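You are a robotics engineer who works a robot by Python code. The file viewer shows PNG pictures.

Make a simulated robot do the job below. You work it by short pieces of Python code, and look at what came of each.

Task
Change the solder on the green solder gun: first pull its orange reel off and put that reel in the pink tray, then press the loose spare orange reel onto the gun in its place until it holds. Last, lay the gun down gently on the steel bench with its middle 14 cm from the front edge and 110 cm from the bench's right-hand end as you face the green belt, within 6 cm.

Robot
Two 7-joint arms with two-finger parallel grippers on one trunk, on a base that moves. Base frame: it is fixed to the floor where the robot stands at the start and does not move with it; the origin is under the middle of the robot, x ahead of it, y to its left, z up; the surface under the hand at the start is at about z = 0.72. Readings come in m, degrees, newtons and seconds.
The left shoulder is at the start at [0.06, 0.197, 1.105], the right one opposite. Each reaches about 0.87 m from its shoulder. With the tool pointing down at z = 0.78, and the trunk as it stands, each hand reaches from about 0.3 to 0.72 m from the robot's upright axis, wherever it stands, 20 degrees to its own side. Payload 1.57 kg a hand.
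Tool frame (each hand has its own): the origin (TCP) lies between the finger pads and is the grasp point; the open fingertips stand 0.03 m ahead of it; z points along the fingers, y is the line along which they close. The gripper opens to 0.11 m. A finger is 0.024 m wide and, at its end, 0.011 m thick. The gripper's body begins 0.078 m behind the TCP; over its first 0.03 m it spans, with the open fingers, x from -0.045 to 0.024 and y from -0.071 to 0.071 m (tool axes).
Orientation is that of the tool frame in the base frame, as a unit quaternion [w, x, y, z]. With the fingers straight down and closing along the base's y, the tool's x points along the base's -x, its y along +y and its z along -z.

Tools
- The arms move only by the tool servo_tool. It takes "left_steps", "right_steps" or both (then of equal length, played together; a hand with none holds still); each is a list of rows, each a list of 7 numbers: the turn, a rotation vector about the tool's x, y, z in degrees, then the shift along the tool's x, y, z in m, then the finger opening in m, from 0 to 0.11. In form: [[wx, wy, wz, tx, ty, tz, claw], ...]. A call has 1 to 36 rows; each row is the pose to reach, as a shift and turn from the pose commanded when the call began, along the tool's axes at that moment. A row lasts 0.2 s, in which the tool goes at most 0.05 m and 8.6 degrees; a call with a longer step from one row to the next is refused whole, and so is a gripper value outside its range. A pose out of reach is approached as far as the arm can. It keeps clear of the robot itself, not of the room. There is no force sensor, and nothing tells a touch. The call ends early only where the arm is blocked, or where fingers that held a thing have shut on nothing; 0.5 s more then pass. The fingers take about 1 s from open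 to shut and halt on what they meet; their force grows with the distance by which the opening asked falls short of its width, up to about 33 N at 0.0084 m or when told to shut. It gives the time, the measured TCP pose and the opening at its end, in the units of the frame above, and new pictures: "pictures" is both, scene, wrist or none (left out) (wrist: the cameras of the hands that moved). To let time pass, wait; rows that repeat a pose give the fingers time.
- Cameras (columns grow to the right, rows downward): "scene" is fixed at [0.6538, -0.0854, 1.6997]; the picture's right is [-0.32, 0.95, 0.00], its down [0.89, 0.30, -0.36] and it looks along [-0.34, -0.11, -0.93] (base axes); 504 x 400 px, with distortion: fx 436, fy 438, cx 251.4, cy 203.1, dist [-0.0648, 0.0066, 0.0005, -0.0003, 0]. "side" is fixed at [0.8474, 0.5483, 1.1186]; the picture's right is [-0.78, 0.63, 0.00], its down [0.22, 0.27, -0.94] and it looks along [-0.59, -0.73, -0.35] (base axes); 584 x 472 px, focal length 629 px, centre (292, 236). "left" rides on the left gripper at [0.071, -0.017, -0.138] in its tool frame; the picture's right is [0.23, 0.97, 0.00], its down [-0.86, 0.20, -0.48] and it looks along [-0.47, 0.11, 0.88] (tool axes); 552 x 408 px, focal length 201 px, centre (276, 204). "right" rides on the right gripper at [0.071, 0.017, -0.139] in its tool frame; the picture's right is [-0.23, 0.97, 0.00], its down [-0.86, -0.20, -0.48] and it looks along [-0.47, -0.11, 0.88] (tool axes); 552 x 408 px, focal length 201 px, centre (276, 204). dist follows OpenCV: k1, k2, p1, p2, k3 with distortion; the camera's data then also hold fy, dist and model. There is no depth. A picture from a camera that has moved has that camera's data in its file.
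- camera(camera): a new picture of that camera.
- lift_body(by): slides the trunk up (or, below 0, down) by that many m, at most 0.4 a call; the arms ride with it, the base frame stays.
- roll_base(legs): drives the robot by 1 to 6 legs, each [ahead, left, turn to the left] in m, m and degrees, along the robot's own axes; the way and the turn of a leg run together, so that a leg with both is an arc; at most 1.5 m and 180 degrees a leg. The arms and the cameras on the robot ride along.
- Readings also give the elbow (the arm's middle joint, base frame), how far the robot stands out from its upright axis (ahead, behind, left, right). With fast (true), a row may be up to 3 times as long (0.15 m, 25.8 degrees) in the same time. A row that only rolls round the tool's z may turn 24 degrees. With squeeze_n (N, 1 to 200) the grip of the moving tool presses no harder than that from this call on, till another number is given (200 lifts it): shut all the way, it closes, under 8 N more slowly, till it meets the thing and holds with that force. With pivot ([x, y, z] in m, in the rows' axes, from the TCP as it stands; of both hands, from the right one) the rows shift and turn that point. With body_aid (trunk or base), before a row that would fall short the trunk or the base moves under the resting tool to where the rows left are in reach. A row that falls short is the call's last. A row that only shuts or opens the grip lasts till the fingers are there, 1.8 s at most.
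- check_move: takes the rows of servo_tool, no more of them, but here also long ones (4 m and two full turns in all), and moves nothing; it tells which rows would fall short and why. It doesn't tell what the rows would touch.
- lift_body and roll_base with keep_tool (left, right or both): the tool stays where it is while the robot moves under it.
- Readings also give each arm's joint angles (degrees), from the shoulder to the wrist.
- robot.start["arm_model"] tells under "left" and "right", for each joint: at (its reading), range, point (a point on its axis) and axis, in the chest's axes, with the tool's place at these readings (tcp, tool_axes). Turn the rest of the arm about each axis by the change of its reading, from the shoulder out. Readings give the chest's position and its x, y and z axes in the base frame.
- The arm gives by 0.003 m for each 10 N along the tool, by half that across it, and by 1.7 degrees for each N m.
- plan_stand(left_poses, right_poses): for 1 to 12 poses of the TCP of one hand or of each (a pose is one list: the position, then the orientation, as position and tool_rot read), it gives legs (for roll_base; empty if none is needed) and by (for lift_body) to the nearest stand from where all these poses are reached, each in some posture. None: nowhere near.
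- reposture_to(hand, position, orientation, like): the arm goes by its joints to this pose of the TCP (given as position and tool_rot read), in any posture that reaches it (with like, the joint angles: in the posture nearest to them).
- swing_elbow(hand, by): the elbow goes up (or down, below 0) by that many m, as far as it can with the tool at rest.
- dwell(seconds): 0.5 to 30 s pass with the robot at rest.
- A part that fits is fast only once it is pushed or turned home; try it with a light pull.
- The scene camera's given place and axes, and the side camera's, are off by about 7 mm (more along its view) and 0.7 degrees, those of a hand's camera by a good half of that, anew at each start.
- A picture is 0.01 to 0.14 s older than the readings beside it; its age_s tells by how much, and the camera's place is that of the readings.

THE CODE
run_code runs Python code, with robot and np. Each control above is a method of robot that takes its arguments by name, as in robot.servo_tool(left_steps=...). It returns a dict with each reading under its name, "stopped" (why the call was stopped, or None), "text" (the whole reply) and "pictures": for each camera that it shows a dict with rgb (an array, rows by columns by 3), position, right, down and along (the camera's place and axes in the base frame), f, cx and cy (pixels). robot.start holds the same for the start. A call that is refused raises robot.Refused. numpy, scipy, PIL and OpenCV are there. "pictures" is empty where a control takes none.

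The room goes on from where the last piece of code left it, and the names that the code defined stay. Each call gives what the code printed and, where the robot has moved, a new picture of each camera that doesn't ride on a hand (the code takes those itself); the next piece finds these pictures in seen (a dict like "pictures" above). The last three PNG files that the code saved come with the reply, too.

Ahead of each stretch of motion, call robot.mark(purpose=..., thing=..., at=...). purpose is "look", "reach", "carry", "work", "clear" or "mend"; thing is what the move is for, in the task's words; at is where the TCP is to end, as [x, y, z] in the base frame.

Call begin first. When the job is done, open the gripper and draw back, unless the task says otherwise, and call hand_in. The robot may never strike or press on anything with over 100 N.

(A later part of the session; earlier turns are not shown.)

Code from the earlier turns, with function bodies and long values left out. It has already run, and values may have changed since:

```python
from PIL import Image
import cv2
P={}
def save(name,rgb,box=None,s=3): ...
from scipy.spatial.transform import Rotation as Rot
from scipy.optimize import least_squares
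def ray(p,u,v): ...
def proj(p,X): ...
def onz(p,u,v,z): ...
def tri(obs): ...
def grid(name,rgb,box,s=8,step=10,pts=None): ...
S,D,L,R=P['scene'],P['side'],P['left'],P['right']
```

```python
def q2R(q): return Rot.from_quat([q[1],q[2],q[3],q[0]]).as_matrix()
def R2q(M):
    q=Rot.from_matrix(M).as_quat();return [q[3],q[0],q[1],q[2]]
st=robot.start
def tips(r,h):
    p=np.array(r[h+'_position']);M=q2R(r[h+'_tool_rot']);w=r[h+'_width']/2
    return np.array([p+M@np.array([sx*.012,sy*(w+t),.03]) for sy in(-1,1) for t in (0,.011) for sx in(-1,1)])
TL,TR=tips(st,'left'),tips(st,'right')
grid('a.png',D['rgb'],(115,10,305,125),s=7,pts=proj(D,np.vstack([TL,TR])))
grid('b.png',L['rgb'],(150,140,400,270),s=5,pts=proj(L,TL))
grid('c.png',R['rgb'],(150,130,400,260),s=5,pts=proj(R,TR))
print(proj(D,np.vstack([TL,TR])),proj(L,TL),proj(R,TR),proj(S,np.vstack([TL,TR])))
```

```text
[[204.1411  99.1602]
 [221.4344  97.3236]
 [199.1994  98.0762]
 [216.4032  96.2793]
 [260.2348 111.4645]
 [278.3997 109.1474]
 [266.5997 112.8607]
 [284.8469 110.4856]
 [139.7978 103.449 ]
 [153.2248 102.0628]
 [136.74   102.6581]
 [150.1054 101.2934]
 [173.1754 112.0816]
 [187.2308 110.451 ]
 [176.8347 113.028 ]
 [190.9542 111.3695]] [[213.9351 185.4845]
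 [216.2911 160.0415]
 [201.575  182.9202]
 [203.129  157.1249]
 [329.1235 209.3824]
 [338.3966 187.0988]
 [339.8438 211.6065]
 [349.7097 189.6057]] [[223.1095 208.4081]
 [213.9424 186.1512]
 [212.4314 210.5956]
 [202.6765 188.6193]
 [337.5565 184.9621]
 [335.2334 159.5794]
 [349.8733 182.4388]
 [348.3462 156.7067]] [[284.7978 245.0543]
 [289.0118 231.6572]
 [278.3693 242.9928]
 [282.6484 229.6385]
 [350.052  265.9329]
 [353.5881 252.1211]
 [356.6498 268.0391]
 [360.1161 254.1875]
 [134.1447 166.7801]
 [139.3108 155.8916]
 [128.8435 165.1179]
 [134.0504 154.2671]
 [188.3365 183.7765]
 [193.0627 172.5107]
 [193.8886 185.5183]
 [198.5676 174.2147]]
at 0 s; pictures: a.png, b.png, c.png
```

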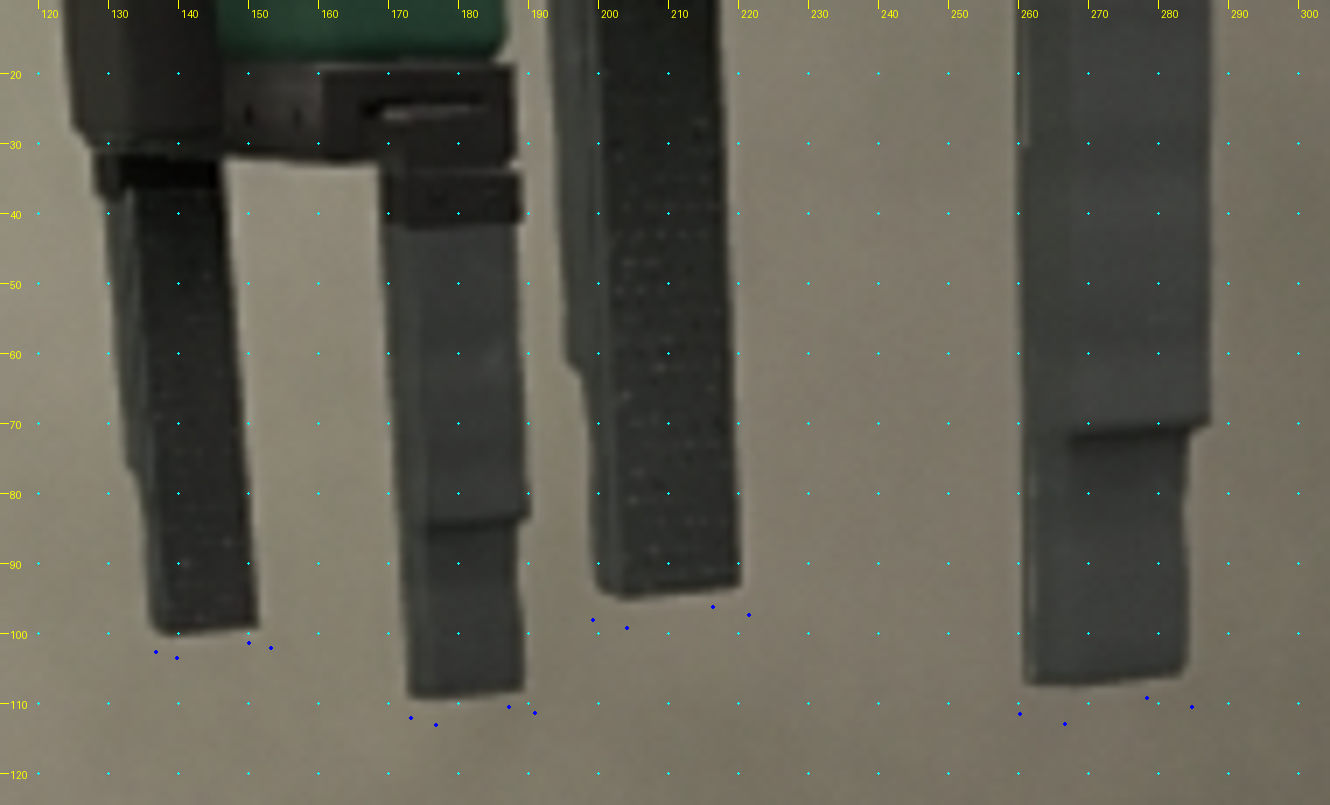

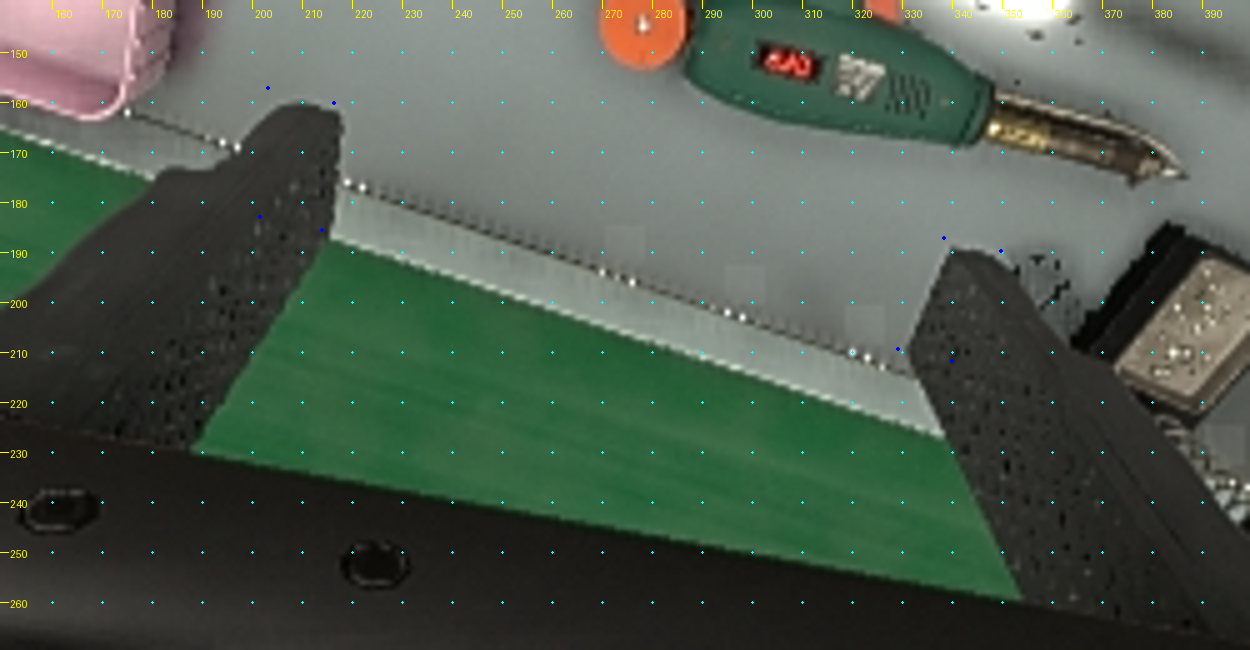

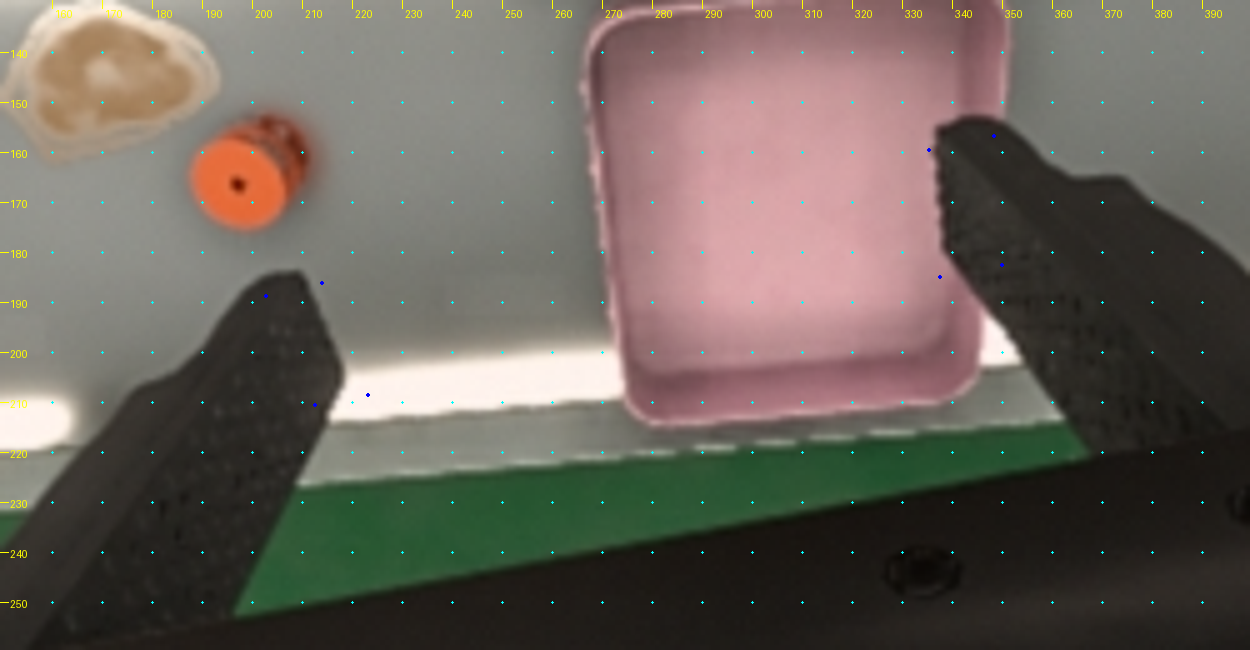

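```python
CN=['scene','side','left','right']
CAL={c:np.zeros(6) for c in CN}
def fix(p,c,cal=None):
    e=(cal or CAL)[c]
    M=np.array([p['right'],p['down'],p['along']]).T
    U,_,Vt=np.linalg.svd(M);M=U@Vt
    M2=M@Rot.from_rotvec(e[:3]).as_matrix()
    q=dict(p);q['position']=np.array(p['position'])+M@e[3:]
    q['right'],q['down'],q['along']=M2.T
    return q
PICS={'S0':('scene',S),'D0':('side',D),'L0':('left',L),'R0':('right',R)}
KNOWN=[('D0',TL[0],203.3,95),('D0',TL[1],220.4,93.3),('D0',TL[4],260.7,107),('D0',TR[0],138.5,100.3),('D0',TR[1],151.5,99),('D0',TR[4],172.8,108.7),
('L0',TL[0],215.8,186.5),('L0',TL[1],218,161.5),('L0',TL[4],331,210.5),('L0',TL[5],339.8,188.7),
('R0',TR[0],218.7,205.5),('R0',TR[1],209.7,183.3),('R0',TR[4],338,179.7),('R0',TR[5],336.3,154.7)]
LM={'reel':[('S0',310.9,283.8),('D0',237.4,315),('L0',278,144),('R0',455.0,141)],
'button':[('S0',350.4,250.4),('D0',329.7,306.6),('L0',322.3,101.5),('R0',511.8,70)],
'disp':[('S0',339.7,292.1),('D0',268.2,326.2),('L0',307.1,152.2),('R0',497,134)],
'qr':[('S0',353.2,296.8),('D0',283.7,336.7),('L0',321.4,155),('R0',516,130)],
'tip':[('S0',426,328.2),('D0',389,431.5),('L0',387.3,174.8)],
'spare':[('S0',121.5,194.6),('D0',116.3,214.5),('R0',197.2,166.2),('L0',14.5,43.5)],
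'stain':[('S0',116.7,174.7),('R0',169.8,143.8)],
'bolt':[('L0',18.8,115.6),('S0',81.5,239.5),('D0',38.5,228)],
'sp1':[('S0',377.2,291.8),('L0',345.8,140.7)],'sp2':[('S0',389,298.4),('L0',356.7,146.6)],'sp3':[('S0',396.6,296.3),('L0',364.3,143.4)],
'sc1':[('D0',254,318.6),('L0',294.5,148.3),('R0',479,137)],
'sc2':[('D0',307,354.2),('L0',338.5,160),('R0',539.5,124.7)],
'sc3':[('D0',320,309),('L0',317.5,106.5),('R0',504,79)],
}
FLAT=['stain','sp1','sp2','sp3']
def BA(verbose=True):
    global CAL,X,ZB
    names=list(LM)
    x0=np.concatenate([CAL[c] for c in CN]+[[.72]]+[tri([(fix(PICS[k][1],PICS[k][0]),u,v) for k,u,v in LM[n]])[0] for n in names])
    def res(x,det=False):
        cal={c:x[6*i:6*i+6] for i,c in enumerate(CN)}
        F={k:fix(p,c,cal) for k,(c,p) in PICS.items()}
        r=[];out={}
        for c in CN:
            s=1 if c in('scene','side') else .55
            r+=list(cal[c]/(s*np.array([.008,.008,.008,.005,.005,.009])))
        for k,Xk,u,v in KNOWN:
            e=proj(F[k],Xk)-[u,v];r+=list(e/.6);out.setdefault('known',[]).append((k,*np.round(e,1).tolist()))
        r.append((x[24]-.72)/.006)
        for i,n in enumerate(names):
            Xn=x[25+3*i:28+3*i]
            if n in FLAT:r.append((Xn[2]-x[24])/.0007)
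            for k,u,v in LM[n]:
                e=proj(F[k],Xn)-[u,v];r+=list(e/.5);out.setdefault(n,[]).append((k,*np.round(e,1).tolist()))
        return out if det else np.array(r)
    s=least_squares(res,x0,x_scale=.01,loss='soft_l1',f_scale=2)
    x=s.x;CAL={c:x[6*i:6*i+6] for i,c in enumerate(CN)};ZB=x[24]
    sd=np.sqrt(np.diag(np.linalg.inv(s.jac.T@s.jac)))
    X={n:x[25+3*i:28+3*i] for i,n in enumerate(names)}
    o=res(x,True)
    if verbose:
        for c in CN:print(c,np.degrees(CAL[c][:3]),CAL[c][3:])
        print('zb',ZB,sd[24],'cost',s.cost);print(o['known'])
        for i,n in enumerate(names):print(n,X[n],sd[25+3*i:28+3*i],o[n])
BA()
def F(k): return fix(PICS[k][1],PICS[k][0])
```

```text
scene [-0.3716 -0.7436  0.0571] [-0.005   0.0023  0.0075]
side [-0.0566  0.203   0.0469] [-0.0024  0.0036  0.0024]
left [ 0.1664 -0.0316  0.0867] [-0.0014 -0.0006 -0.0003]
right [-0.266   0.2532  0.2268] [0.0007 0.002  0.0069]
zb 0.7185607192898527 0.002755714101752735 cost 18.23942972369089
[('D0', 0.2, -0.0), ('D0', 0.4, -0.1), ('D0', -0.6, -0.1), ('D0', -0.1, -0.0), ('D0', 0.4, -0.1), ('D0', -0.8, 0.0), ('L0', -0.0, 0.4), ('L0', 0.2, 0.1), ('L0', -0.3, 0.0), ('L0', 0.2, -0.4), ('R0', 0.7, 0.2), ('R0', -0.1, -0.8), ('R0', 0.1, 1.0), ('R0', -0.6, -0.6)]
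reel [ 0.4605 -0.0323  0.7495] [0.001  0.0009 0.0016] [('S0', 0.1, -0.0), ('D0', 0.3, -0.1), ('L0', 0.1, 0.3), ('R0', -0.3, 0.2)]
button [0.3638 0.0299 0.7541] [0.001  0.001  0.0018] [('S0', -0.1, 0.2), ('D0', -0.1, 0.1), ('L0', -0.0, -0.3), ('R0', 0.1, -0.0)]
disp [0.4603 0.0296 0.7598] [0.001  0.0009 0.0017] [('S0', -0.2, -0.1), ('D0', -0.1, 0.1), ('L0', 0.1, -0.1), ('R0', 0.1, -0.0)]
qr [0.4607 0.0598 0.7596] [0.0011 0.001  0.0017] [('S0', 0.0, -0.1), ('D0', 0.4, -0.0), ('L0', -0.5, 0.6), ('R0', -0.1, 0.0)]
tip [0.4721 0.2293 0.7382] [0.0014 0.0016 0.0022] [('S0', 0.6, -0.0), ('D0', -0.3, 0.0), ('L0', 0.1, -0.4)]
spare [ 0.399  -0.5137  0.7414] [0.001  0.0017 0.0017] [('S0', -0.1, -0.0), ('D0', 0.2, 0.0), ('R0', -0.1, 0.4), ('L0', 0.1, -0.1)]
stain [ 0.3484 -0.5574  0.7186] [0.0013 0.0022 0.0028] [('S0', -0.1, -0.1), ('R0', 0.1, 0.0)]
bolt [ 0.5276 -0.5604  0.7313] [0.0012 0.0022 0.0018] [('L0', -0.0, -0.2), ('S0', 0.2, 0.1), ('D0', -0.2, -0.0)]
sp1 [0.4252 0.1144 0.7186] [0.0013 0.0015 0.0028] [('S0', -0.2, 0.0), ('L0', 0.2, 0.0)]
sp2 [0.4315 0.143  0.7186] [0.0014 0.0016 0.0028] [('S0', -0.1, 0.2), ('L0', 0.1, -0.1)]
sp3 [0.4215 0.1575 0.7185] [0.0014 0.0017 0.0028] [('S0', -0.4, -0.0), ('L0', 0.4, 0.1)]
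sc1 [0.4596 0.0016 0.758 ] [0.001  0.0009 0.0016] [('D0', 0.3, 0.0), ('L0', -0.3, 0.2), ('R0', -0.0, 0.2)]
sc2 [0.4617 0.1004 0.7564] [0.0011 0.0012 0.0018] [('D0', -0.1, 0.0), ('L0', 0.1, -0.1), ('R0', 0.0, -0.0)]
sc3 [0.3745 0.024  0.7518] [0.001  0.001  0.0018] [('D0', 0.0, 0.1), ('L0', -0.3, 0.0), ('R0', 0.1, -0.0)]
at 0 s; pictures: none, as the robot has not moved
```

```python
from PIL import ImageDraw
def ortho(p,z,xr,yr,res=.001,name=None,step=.05,pts=None):
    # image: up = +x , left = +y
    xs=np.arange(xr[1],xr[0],-res);ys=np.arange(yr[1],yr[0],-res)
    G=np.stack([*np.meshgrid(xs,ys,indexing='ij'),np.full((len(xs),len(ys)),z)],-1)
    uv=proj(p,G).astype(np.float32)
    im=cv2.remap(np.asarray(p['rgb']).astype(np.uint8),uv[...,0],uv[...,1],cv2.INTER_CUBIC)
    im=Image.fromarray(im);d=ImageDraw.Draw(im)
    for x in np.arange(np.ceil(xr[0]/step)*step,xr[1],step):
        d.text((0,(xr[1]-x)/res-5),'%.2f'%x,fill=(255,255,0))
        for y in np.arange(np.ceil(yr[0]/step)*step,yr[1],step):
            U,V=(yr[1]-y)/res,(xr[1]-x)/res
            d.line([(U-2,V),(U+2,V)],fill=(0,255,255));d.line([(U,V-2),(U,V+2)],fill=(0,255,255))
    for y in np.arange(np.ceil(yr[0]/step)*step,yr[1],step): d.text(((yr[1]-y)/res-12,0),'%.2f'%y,fill=(255,255,0))
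    if pts is not None:
        for q in pts:
            U,V=(yr[1]-q[1])/res,(xr[1]-q[0])/res;d.ellipse([U-2,V-2,U+2,V+2],fill=(0,0,255))
    if name:im.save(name)
    return im
a=ortho(F('D0'),ZB,(.15,.62),(-1.3,.4),.0012,step=.1)
b=ortho(F('S0'),ZB,(.15,.62),(-1.3,.4),.0012,step=.1)
c=ortho(F('R0'),ZB,(.15,1.2),(-1.3,.4),.0012,step=.1)
Image.fromarray(np.vstack([a,b,c])).save('a.png')
ortho(F('L0'),.742,(.30,.56),(-.08,.26),.00025,'b.png',step=.02)
ortho(F('S0'),.742,(.30,.56),(-.08,.26),.00025,'c.png',step=.02)
```

```text
at 0 s; pictures: a.png, b.png, c.png
```

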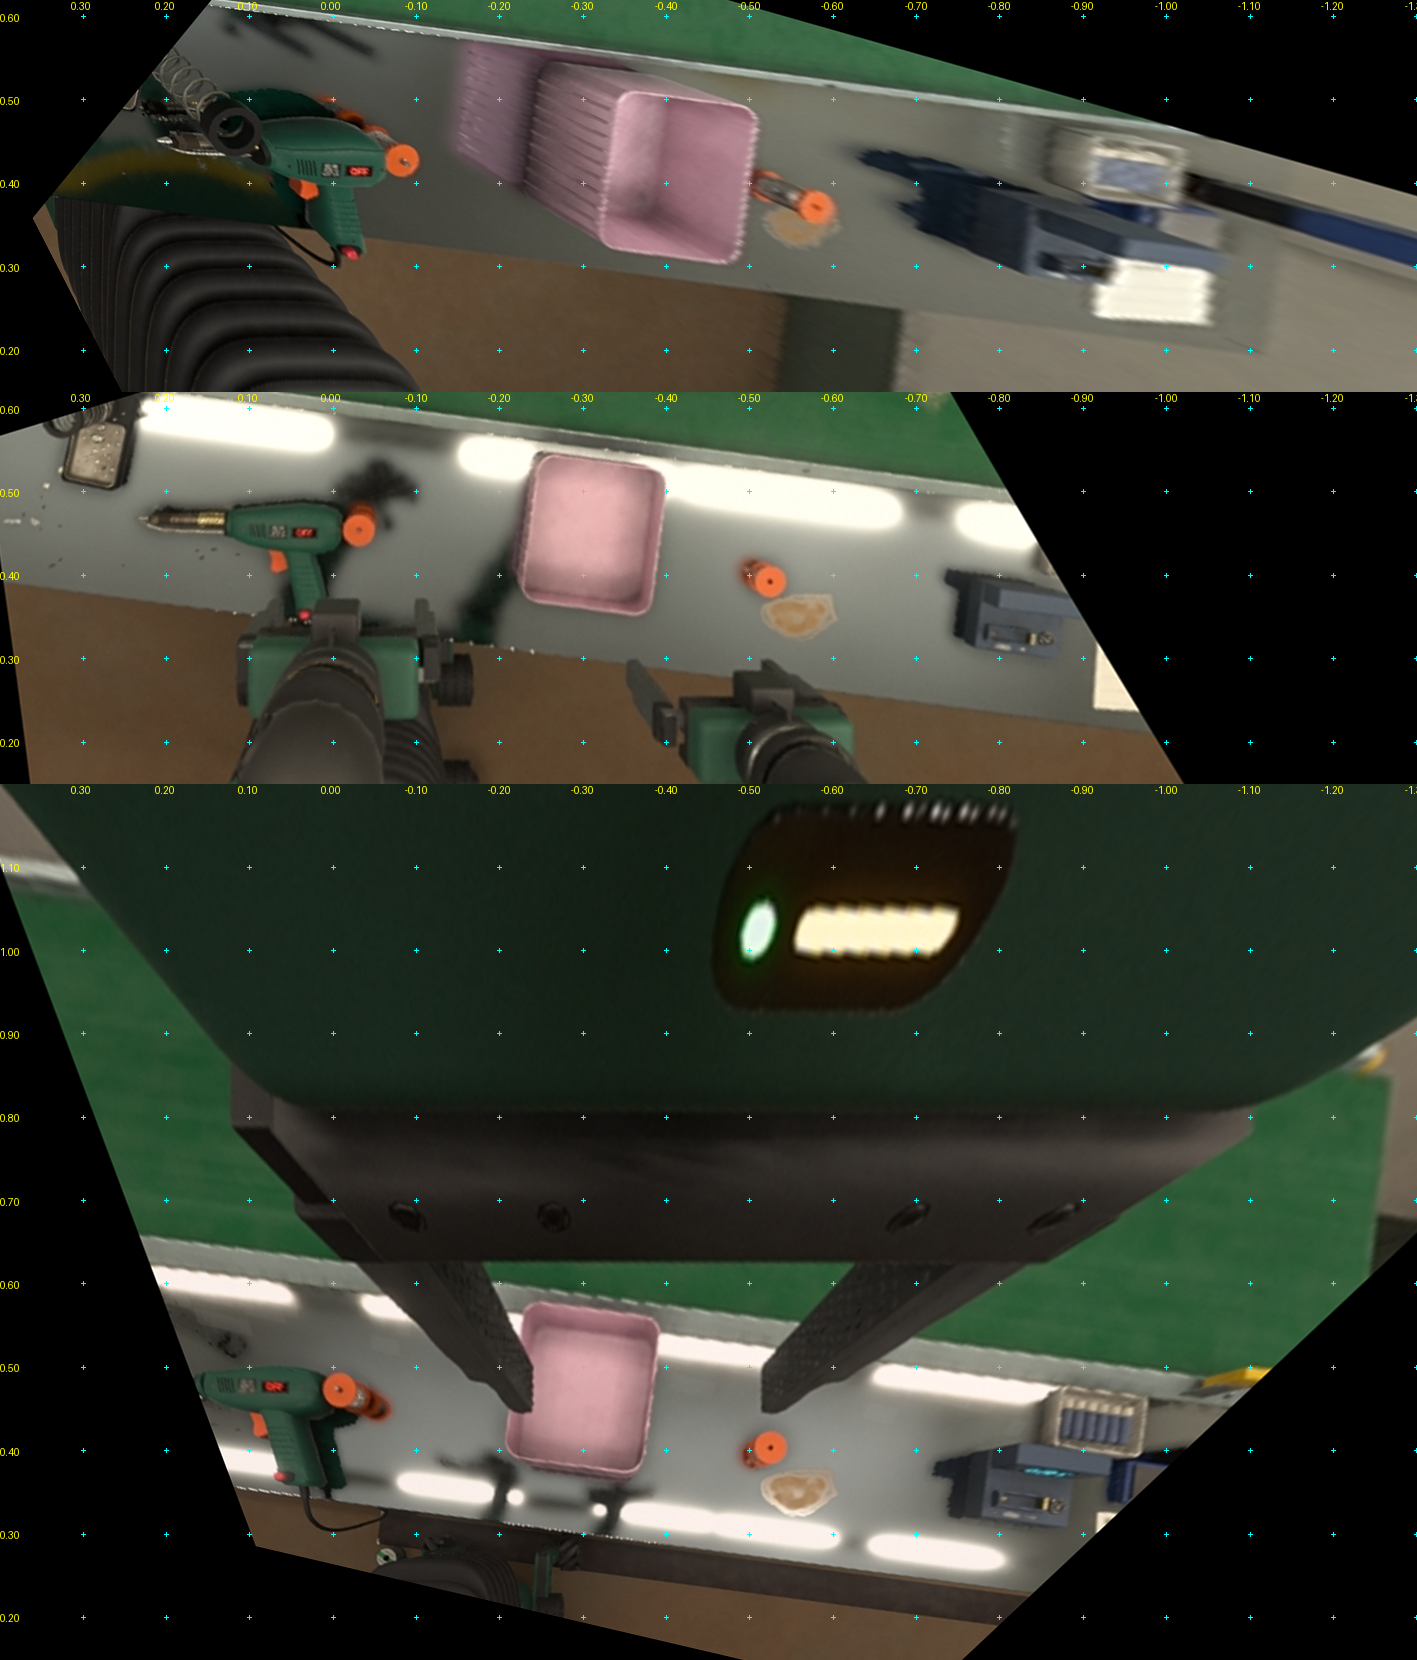

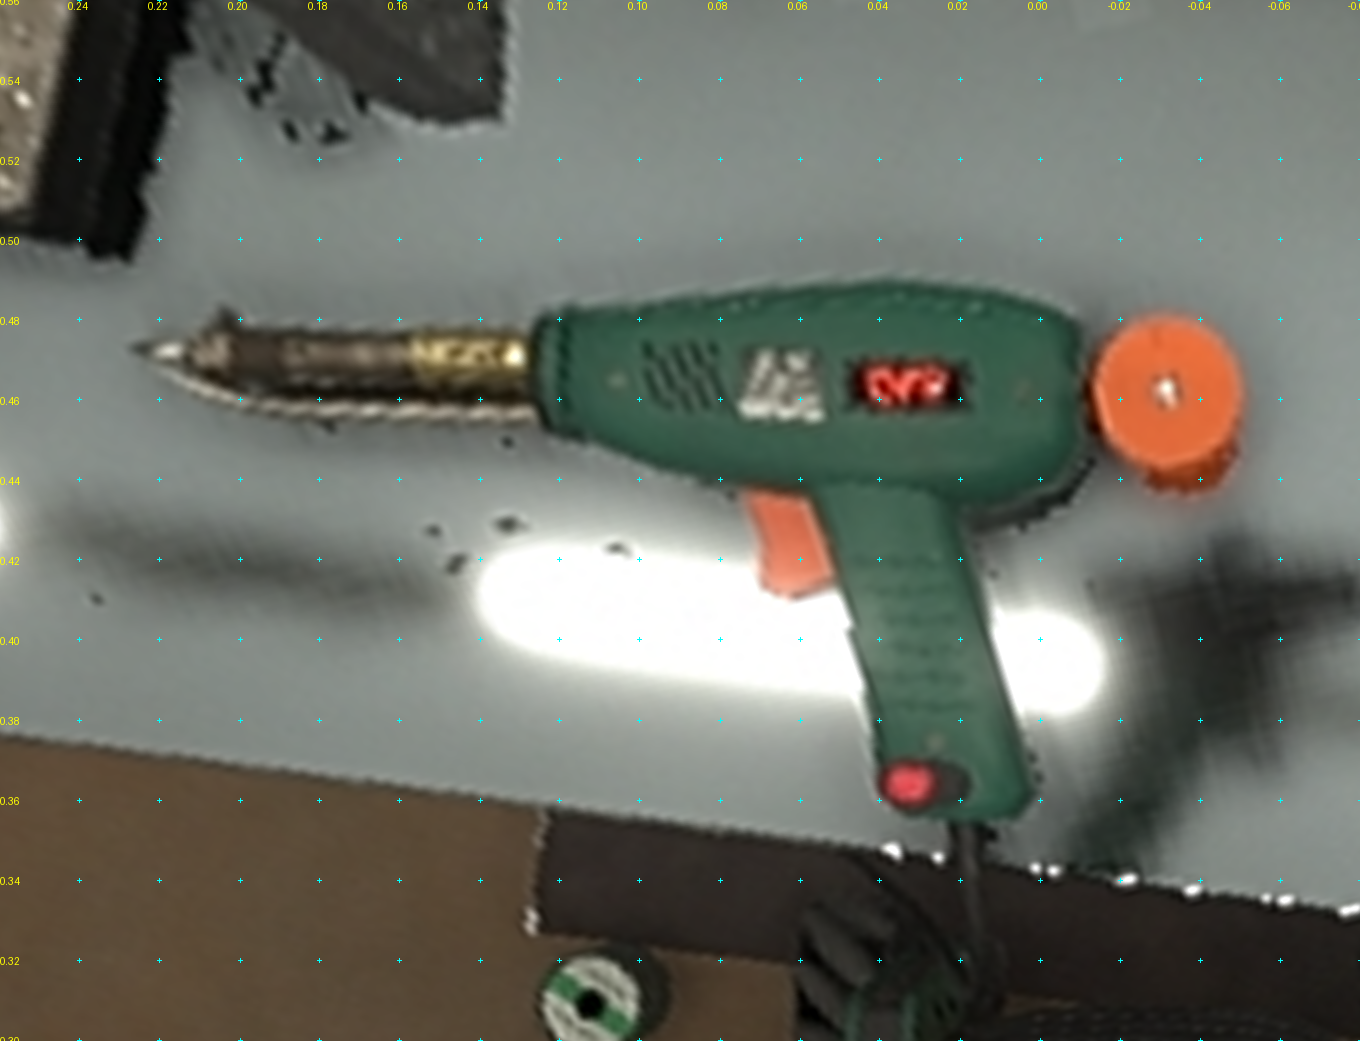

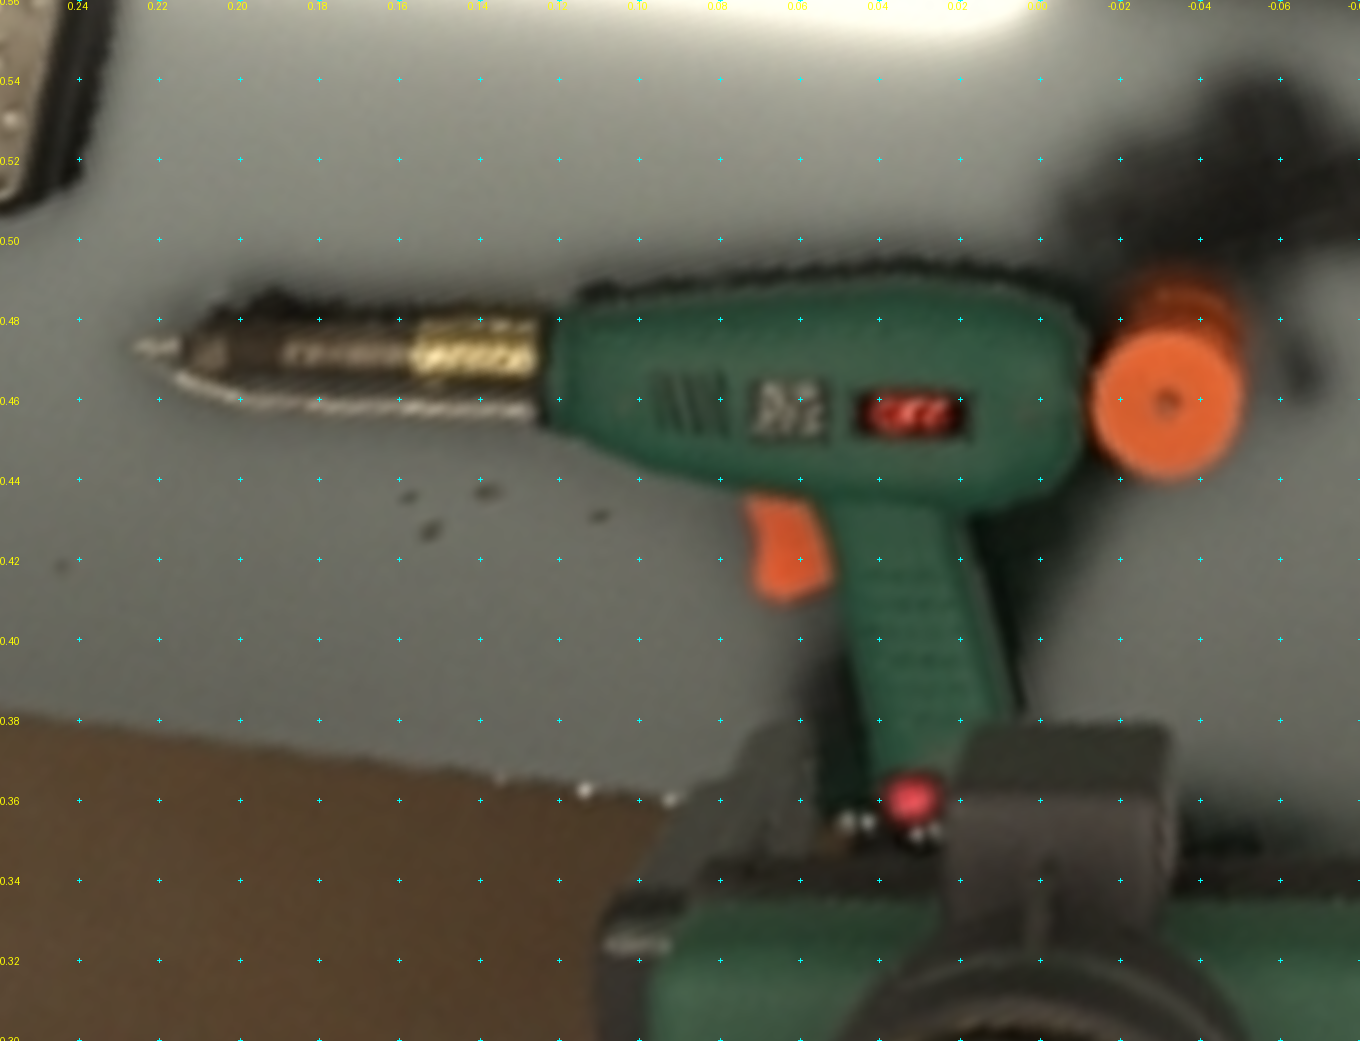

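```python
def avg(c,n=6):
    ps=[robot.camera(camera=c)['pictures'][c] for _ in range(n)]
    p=dict(ps[0]);p['rgb']=np.mean([np.asarray(q['rgb'],float) for q in ps],0);return p
im=np.asarray(D['rgb'],float)
grid('a.png',np.clip((im-70)*3,0,255),(0,130,130,210),s=10)
def orange(rgb):
    a=np.asarray(rgb,float);return a[...,0]-a[...,2]
def circle(C,r,n=(0,0,1),N=48):
    n=np.array(n,float);n/=np.linalg.norm(n);a=np.cross([0,1,0],n);a/=np.linalg.norm(a);b=np.cross(n,a)
    t=np.linspace(0,2*np.pi,N,endpoint=False)
    return np.array(C)+r*(np.outer(np.cos(t),a)+np.outer(np.sin(t),b))
pts=np.vstack([circle(X['reel'],.0185),circle(X['reel']-[0,0,.022],.0185)])
grid('b.png',D['rgb'],(210,295,280,375),s=14,pts=proj(F('D0'),pts))
pts=np.vstack([circle(X['spare'],.0185),circle(X['spare']-[0,0,.022],.0185)])
grid('c.png',L['rgb'],(0,20,70,75),s=14,pts=proj(F('L0'),pts))
for n,o in dict(a=[('S0',183,201),('L0',95.5,47.5),('R0',268.5,137)],).items():
    print(tri([(F(k),u,v) for k,u,v in o]))
```

```text
(array([ 0.3737, -0.3617,  0.7634]), [array([ 0.2, -0.3]), array([0.5, 0.2]), array([-0.3,  0.6])])
at 0 s; pictures: a.png, b.png, c.png
```

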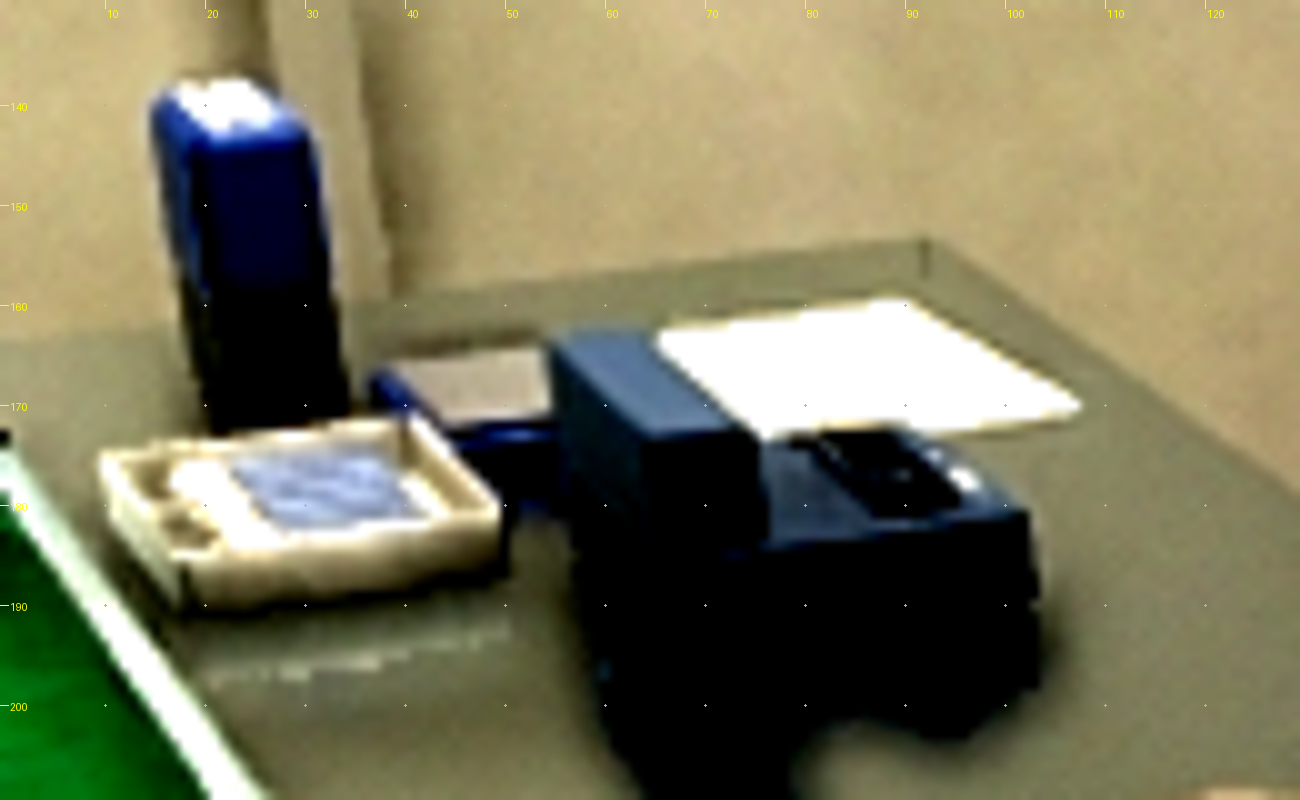

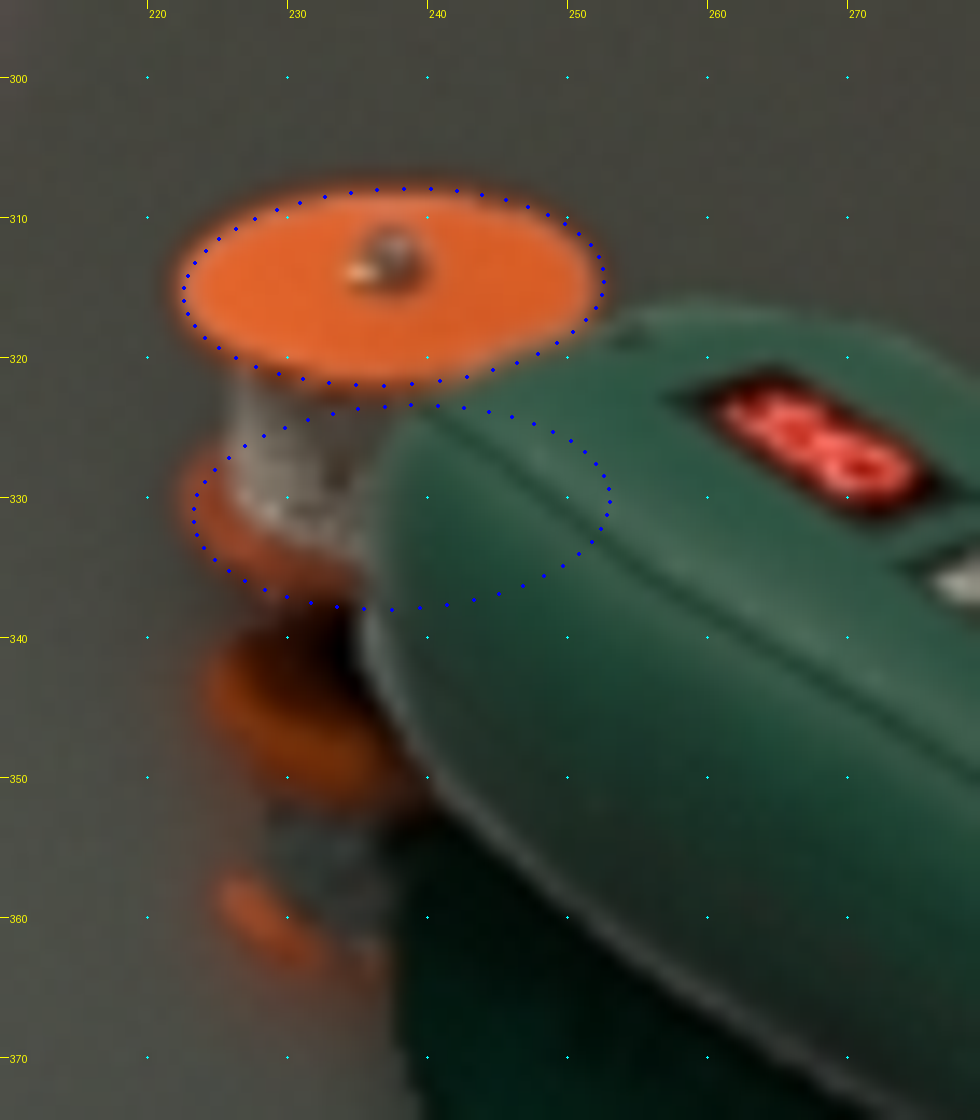

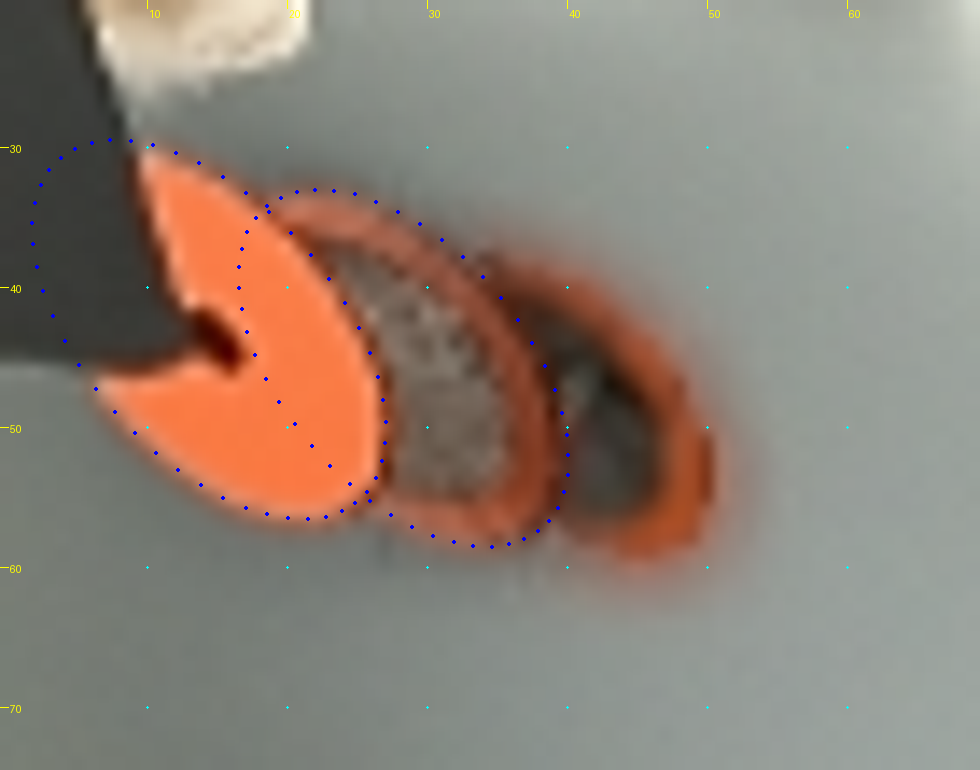

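```python
ZB=.7195
E=[onz(F('S0'),u,v,ZB) for u,v in [(244,198.5),(253,202.7),(377,259),(386,263),(170,164.3),(439,287.5)]]+[onz(F('L0'),u,v,ZB) for u,v in[(299,80),(322,90),(367.5,110),(130,3.5),(200,34.5)]]+[onz(F('R0'),0,116,ZB),onz(F('R0'),130,101,ZB),onz(F('D0'),92.5,153.2,ZB),onz(F('D0'),129.5,179,ZB),onz(F('D0'),290,292,ZB)]
E=np.array(E);k=np.polyfit(E[:,1],E[:,0],1);print(k,np.degrees(np.arctan(k[0])),E[:,0]-np.polyval(k,E[:,1]))
UB=np.array([k[0],1,0]);UB/=np.linalg.norm(UB);VB=np.array([UB[1],-UB[0],0])
ends=np.array([onz(F('D0'),u,v,ZB) for u,v in[(92.5,153.2),(60,156.7),(40,159.2),(0,163.8)]]);print(ends,ends@UB)
u0=(ends@UB).mean();v0=(E@VB).mean()
TARGET=UB*(u0+1.10)+VB*(v0+.14);print('target',TARGET)
def ori(yaw,tilt):
    # yaw about base z from the start orientation; tilt>0 leans the hand to its camera's side
    return (Rot.from_euler('z',yaw,degrees=True)*Rot.from_euler('y',180-tilt,degrees=True)).as_matrix()
print(ori(0,20),ori(90,30))
CMD={h:[np.array(st[h+'_position']),ori(0,0),.11] for h in('left','right')}
def row(h,p,M,w):
    p0,M0,_=CMD[h]
    return [*np.degrees(Rot.from_matrix(M0.T@M).as_rotvec()).tolist(),*(M0.T@(np.array(p)-p0)).tolist(),float(w)]
def reelpose(c,zlow,yaw,tilt,s=.004):
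    # c: xy of the reel axis; zlow: height of the fingers' lowest corner, which lies s short of the axis
    M=ori(yaw,tilt);f=np.array([np.cos(np.radians(yaw)),np.sin(np.radians(yaw)),0])
    low=np.array([c[0],c[1],zlow])-s*f
    return low-M@np.array([.012,0,.03]),M
def handlepose(c,zlow,yaw,tilt):
    M=ori(yaw,tilt);z=zlow-(M@np.array([.012,0,.03]))[2]
    C=np.array([c[0],c[1],.739]);return C+M[:,2]*(z-.739)/M[2,2],M
pL,ML=handlepose((.393,.0275),.7235,13,20)
pR,MR=reelpose(X['reel'],.7265,93,32)
print(pL,pR)
r=robot.check_move(left_steps=[row('left',pL-ML[:,2]*.08,ML,.065),row('left',pL,ML,.065),row('left',pL,ML,.034),row('left',pL,ML,.034)],right_steps=[row('right',pR-MR[:,2]*.08,MR,.06),row('right',pR-MR[:,2]*.08,MR,.06),row('right',pR,MR,.06),row('right',pR+[0,0,.05],MR,.037)])
print(r['text'])
```

```text
[0.1305 0.3403] 7.4344945905201785 [ 0.0001  0.0004 -0.     -0.0002 -0.0011  0.0005  0.0006  0.0001 -0.0005
 -0.0006 -0.0011 -0.0006 -0.0001  0.0009  0.0004  0.0014]
[[ 0.1963 -1.1101  0.7195]
 [ 0.2803 -1.1258  0.7195]
 [ 0.3315 -1.1312  0.7195]
 [ 0.4279 -1.146   0.7195]] [-1.0753 -1.0801 -1.0788 -1.081 ]
target [ 0.4762 -0.0408  0.    ]
[[-0.9397  0.      0.342 ]
 [ 0.      1.      0.    ]
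 [-0.342   0.     -0.9397]] [[-0.    -1.     0.   ]
 [-0.866  0.     0.5  ]
 [-0.5    0.    -0.866]]
[0.387  0.0261 0.7558] [ 0.461  -0.042   0.7583]
every row is in reach
at 0 s; pictures: scene, side
```

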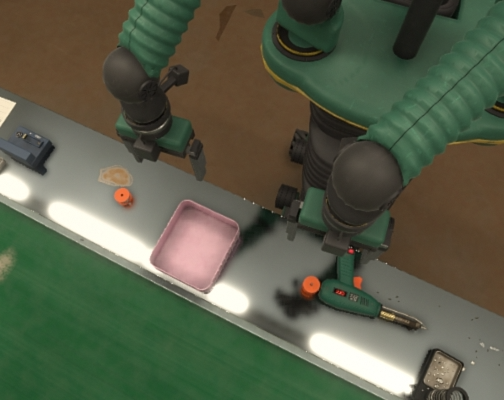

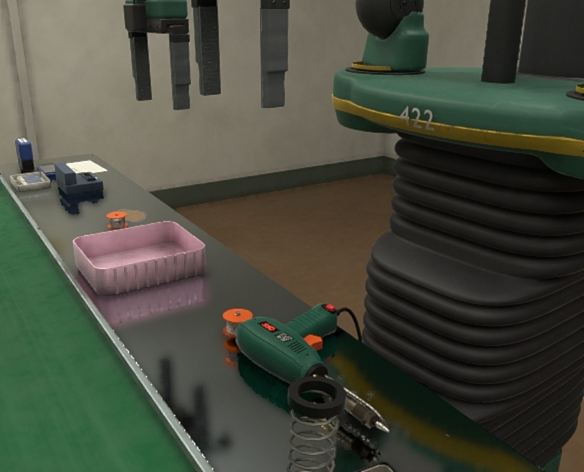

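```python
from scipy.spatial.transform import Slerp
from scipy.spatial import cKDTree
from scipy.interpolate import PchipInterpolator
def boxpts(lo,hi,d=.004):
    return np.stack(np.meshgrid(*[np.linspace(a,b,max(2,int((b-a)/d)+1)) for a,b in zip(lo,hi)],indexing='ij'),-1).reshape(-1,3)
def handpts(p,M,w):
    B=[boxpts((-.024,-.071,-.14),(.024,.071,-.078)),boxpts((-.045,-.022,-.14),(0,.022,-.078)),boxpts((-.045,-.045,-.28),(.045,.045,-.14),.008),boxpts((.055,-.035,-.16),(.09,.035,-.12))]
    for s in(-1,1):
        B.append(boxpts((-.012,w/2,0),(.012,w/2+.011,.03))*[1,s,1]);B.append(boxpts((-.012,w/2,-.078),(.012,w/2+.017,0))*[1,s,1])
    return np.vstack(B)@M.T+p
def gap(a,b): return cKDTree(handpts(*a)).query(handpts(*b))[0].min()
for dz in(0,.02,.05): print(gap((pL,ML,.034),(pR+[0,0,dz],MR,.058)))
preL=pL+[0,0,.06];preR=pR-MR[:,2]*.07
print(gap((preL,ML,.06),(preR,MR,.058)))
def path(h,wps,n,ease=True):
    # wps: [(p,M,w)], a smooth path from the commanded pose, n rows
    W=[CMD[h]]+[list(w) for w in wps]
    Pp=np.array([w[0] for w in W],float);Rr=Rot.from_matrix([w[1] for w in W])
    d=[max(np.linalg.norm(Pp[i+1]-Pp[i]),(Rr[i].inv()*Rr[i+1]).magnitude()/3,1e-4) for i in range(len(W)-1)]
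    s=np.r_[0,np.cumsum(d)];s/=s[-1]
    t=np.arange(1,n+1)/n
    if ease:
        v=np.minimum(1,np.minimum(np.arange(n)+.8,n-np.arange(n)-.4)/2.5);t=np.cumsum(v)/v.sum()
    t=np.clip(t,0,1);t[-1]=1
    ps=PchipInterpolator(s,Pp)(t);Ms=Slerp(s,Rr)(t).as_matrix();ws=np.interp(t,s,[w[2] for w in W])
    return [(ps[i],Ms[i],float(ws[i])) for i in range(n)]
def show(r):
    print('t',r['time_s'],'stopped',r['stopped'])
    for h in('left','right'):
        M=q2R(r[h+'_tool_rot'])
        print(h,r[h+'_position'],'err mm',np.round(1000*(np.array(r[h+'_position'])-CMD[h][0]),1),'rot',np.round(np.degrees(Rot.from_matrix(M@CMD[h][1].T).as_rotvec()),2),'w',r[h+'_width'],r[h+'_joint angles'])
def go(left=None,right=None,check=False,**kw):
    global LAST
    a={}
    for h,pa in(('left',left),('right',right)):
        if pa is not None:a[h+'_steps']=[row(h,*q) for q in pa]
    if check: print(robot.check_move(**a)['text']);return
    r=robot.servo_tool(**a,**kw)
    for h,pa in(('left',left),('right',right)):
        if pa is not None:CMD[h]=[np.array(pa[-1][0]),pa[-1][1],pa[-1][2]]
    LAST=r;show(r)
    if r['stopped']:print(r['text'])
    return r
a=path('left',[(preL,ML,.06)],15);b=path('right',[(preR,MR,.058)],15)
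print([round(gap(x,y),3) for x,y in zip(a,b)])
print(max(np.degrees(Rot.from_matrix(b[i][1].T@b[i+1][1]).magnitude()) for i in range(14)))
go(a,b,check=True)
for yaw in(93,70):
    pT,MT=reelpose((.455,-.29),.727,yaw,32);pS,MS=reelpose(X['spare'],.722,yaw,32)
    print(robot.check_move(right_steps=[row('right',*q,.05) for q in[(preR,MR),(pR,MR),(pR+[0,0,.08],MR),(pT+[0,0,.08],MT),(pT,MT),(pT+[0,0,.08],MT),(pS+[0,0,.08],MS),(pS,MS)]],left_steps=[row('left',preL,ML,.06)]+[row('left',pL,ML,.034)]*7)['text'])
```

```text
0.02036170103980066
0.019518966776021707
0.016610913217386017
0.045330063343744925
[np.float64(0.168), np.float64(0.157), np.float64(0.143), np.float64(0.13), np.float64(0.117), np.float64(0.106), np.float64(0.095), np.float64(0.086), np.float64(0.078), np.float64(0.072), np.float64(0.066), np.float64(0.057), np.float64(0.051), np.float64(0.047), np.float64(0.045)]
7.518760922313984
every row is in reach
every row is in reach
every row is in reach
at 0 s; pictures: scene, side
```

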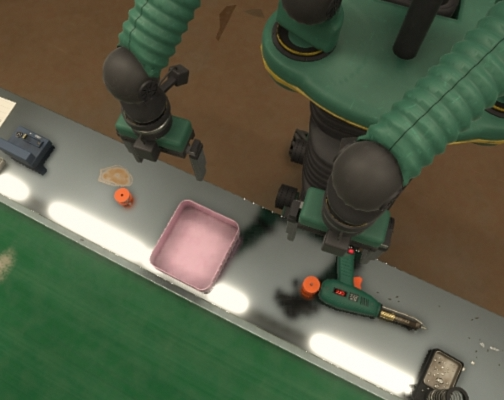

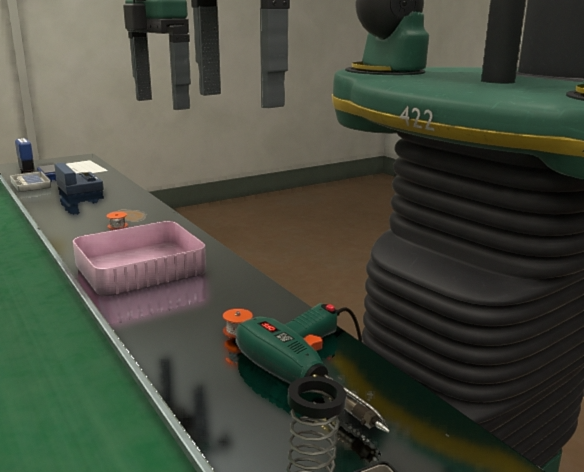

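```python
TLT,TRT,YR=23,34,93
pL,ML=handlepose((.393,.0275),.7235,13,TLT)
pR,MR=reelpose(X['reel'],.7265,YR,TRT)
print([gap((pL,ML,.034),(pR+[0,0,dz],MR,.058)) for dz in(0,.05)])
preL=pL-ML[:,2]*.055;preR=pR-MR[:,2]*.06
a=path('left',[(preL,ML,.06)],15);b=path('right',[(preR,MR,.058)],15)
t=robot.check_move(left_steps=[row('left',*q) for q in a]+[row('left',pL,ML,.06)],right_steps=[row('right',*q) for q in b]+[row('right',pR,MR,.06)])['text'];print(t)
def snap(tag,r=None,cams=CN):
    for c in cams:
        PICS[{'scene':'S','side':'D','left':'L','right':'R'}[c]+tag]=(c,robot.camera(camera=c)['pictures'][c])
if 'every row' in t:
    robot.mark(purpose='reach',thing='green solder gun and its orange reel',at=pL.tolist())
    go(a,b)
    snap('1')
    save('a.png',PICS['L1'][1]['rgb'],s=2.5);save('b.png',PICS['R1'][1]['rgb'],s=2.5)
```

```text
[np.float64(0.023114251816804147), np.float64(0.02190968973921385)]
every row is in reach
t 5.7 stopped None
left [0.3677, 0.0203, 0.8048] err mm [ 2.6 -0.8 -1.6] rot [-0.05 -0.1  -0.01] w 0.0601 [-25.5, 41.4, 16.6, 131.6, -103.0, 28.7, 150.7]
right [0.4647, -0.0783, 0.8051] err mm [ 1.9 -1.7 -2.7] rot [-0.05 -0.09 -0.23] w 0.058 [27.2, 58.9, 31.1, 102.9, 14.0, 30.9, -113.1]
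at 6 s; pictures: scene, side, a.png, b.png
```

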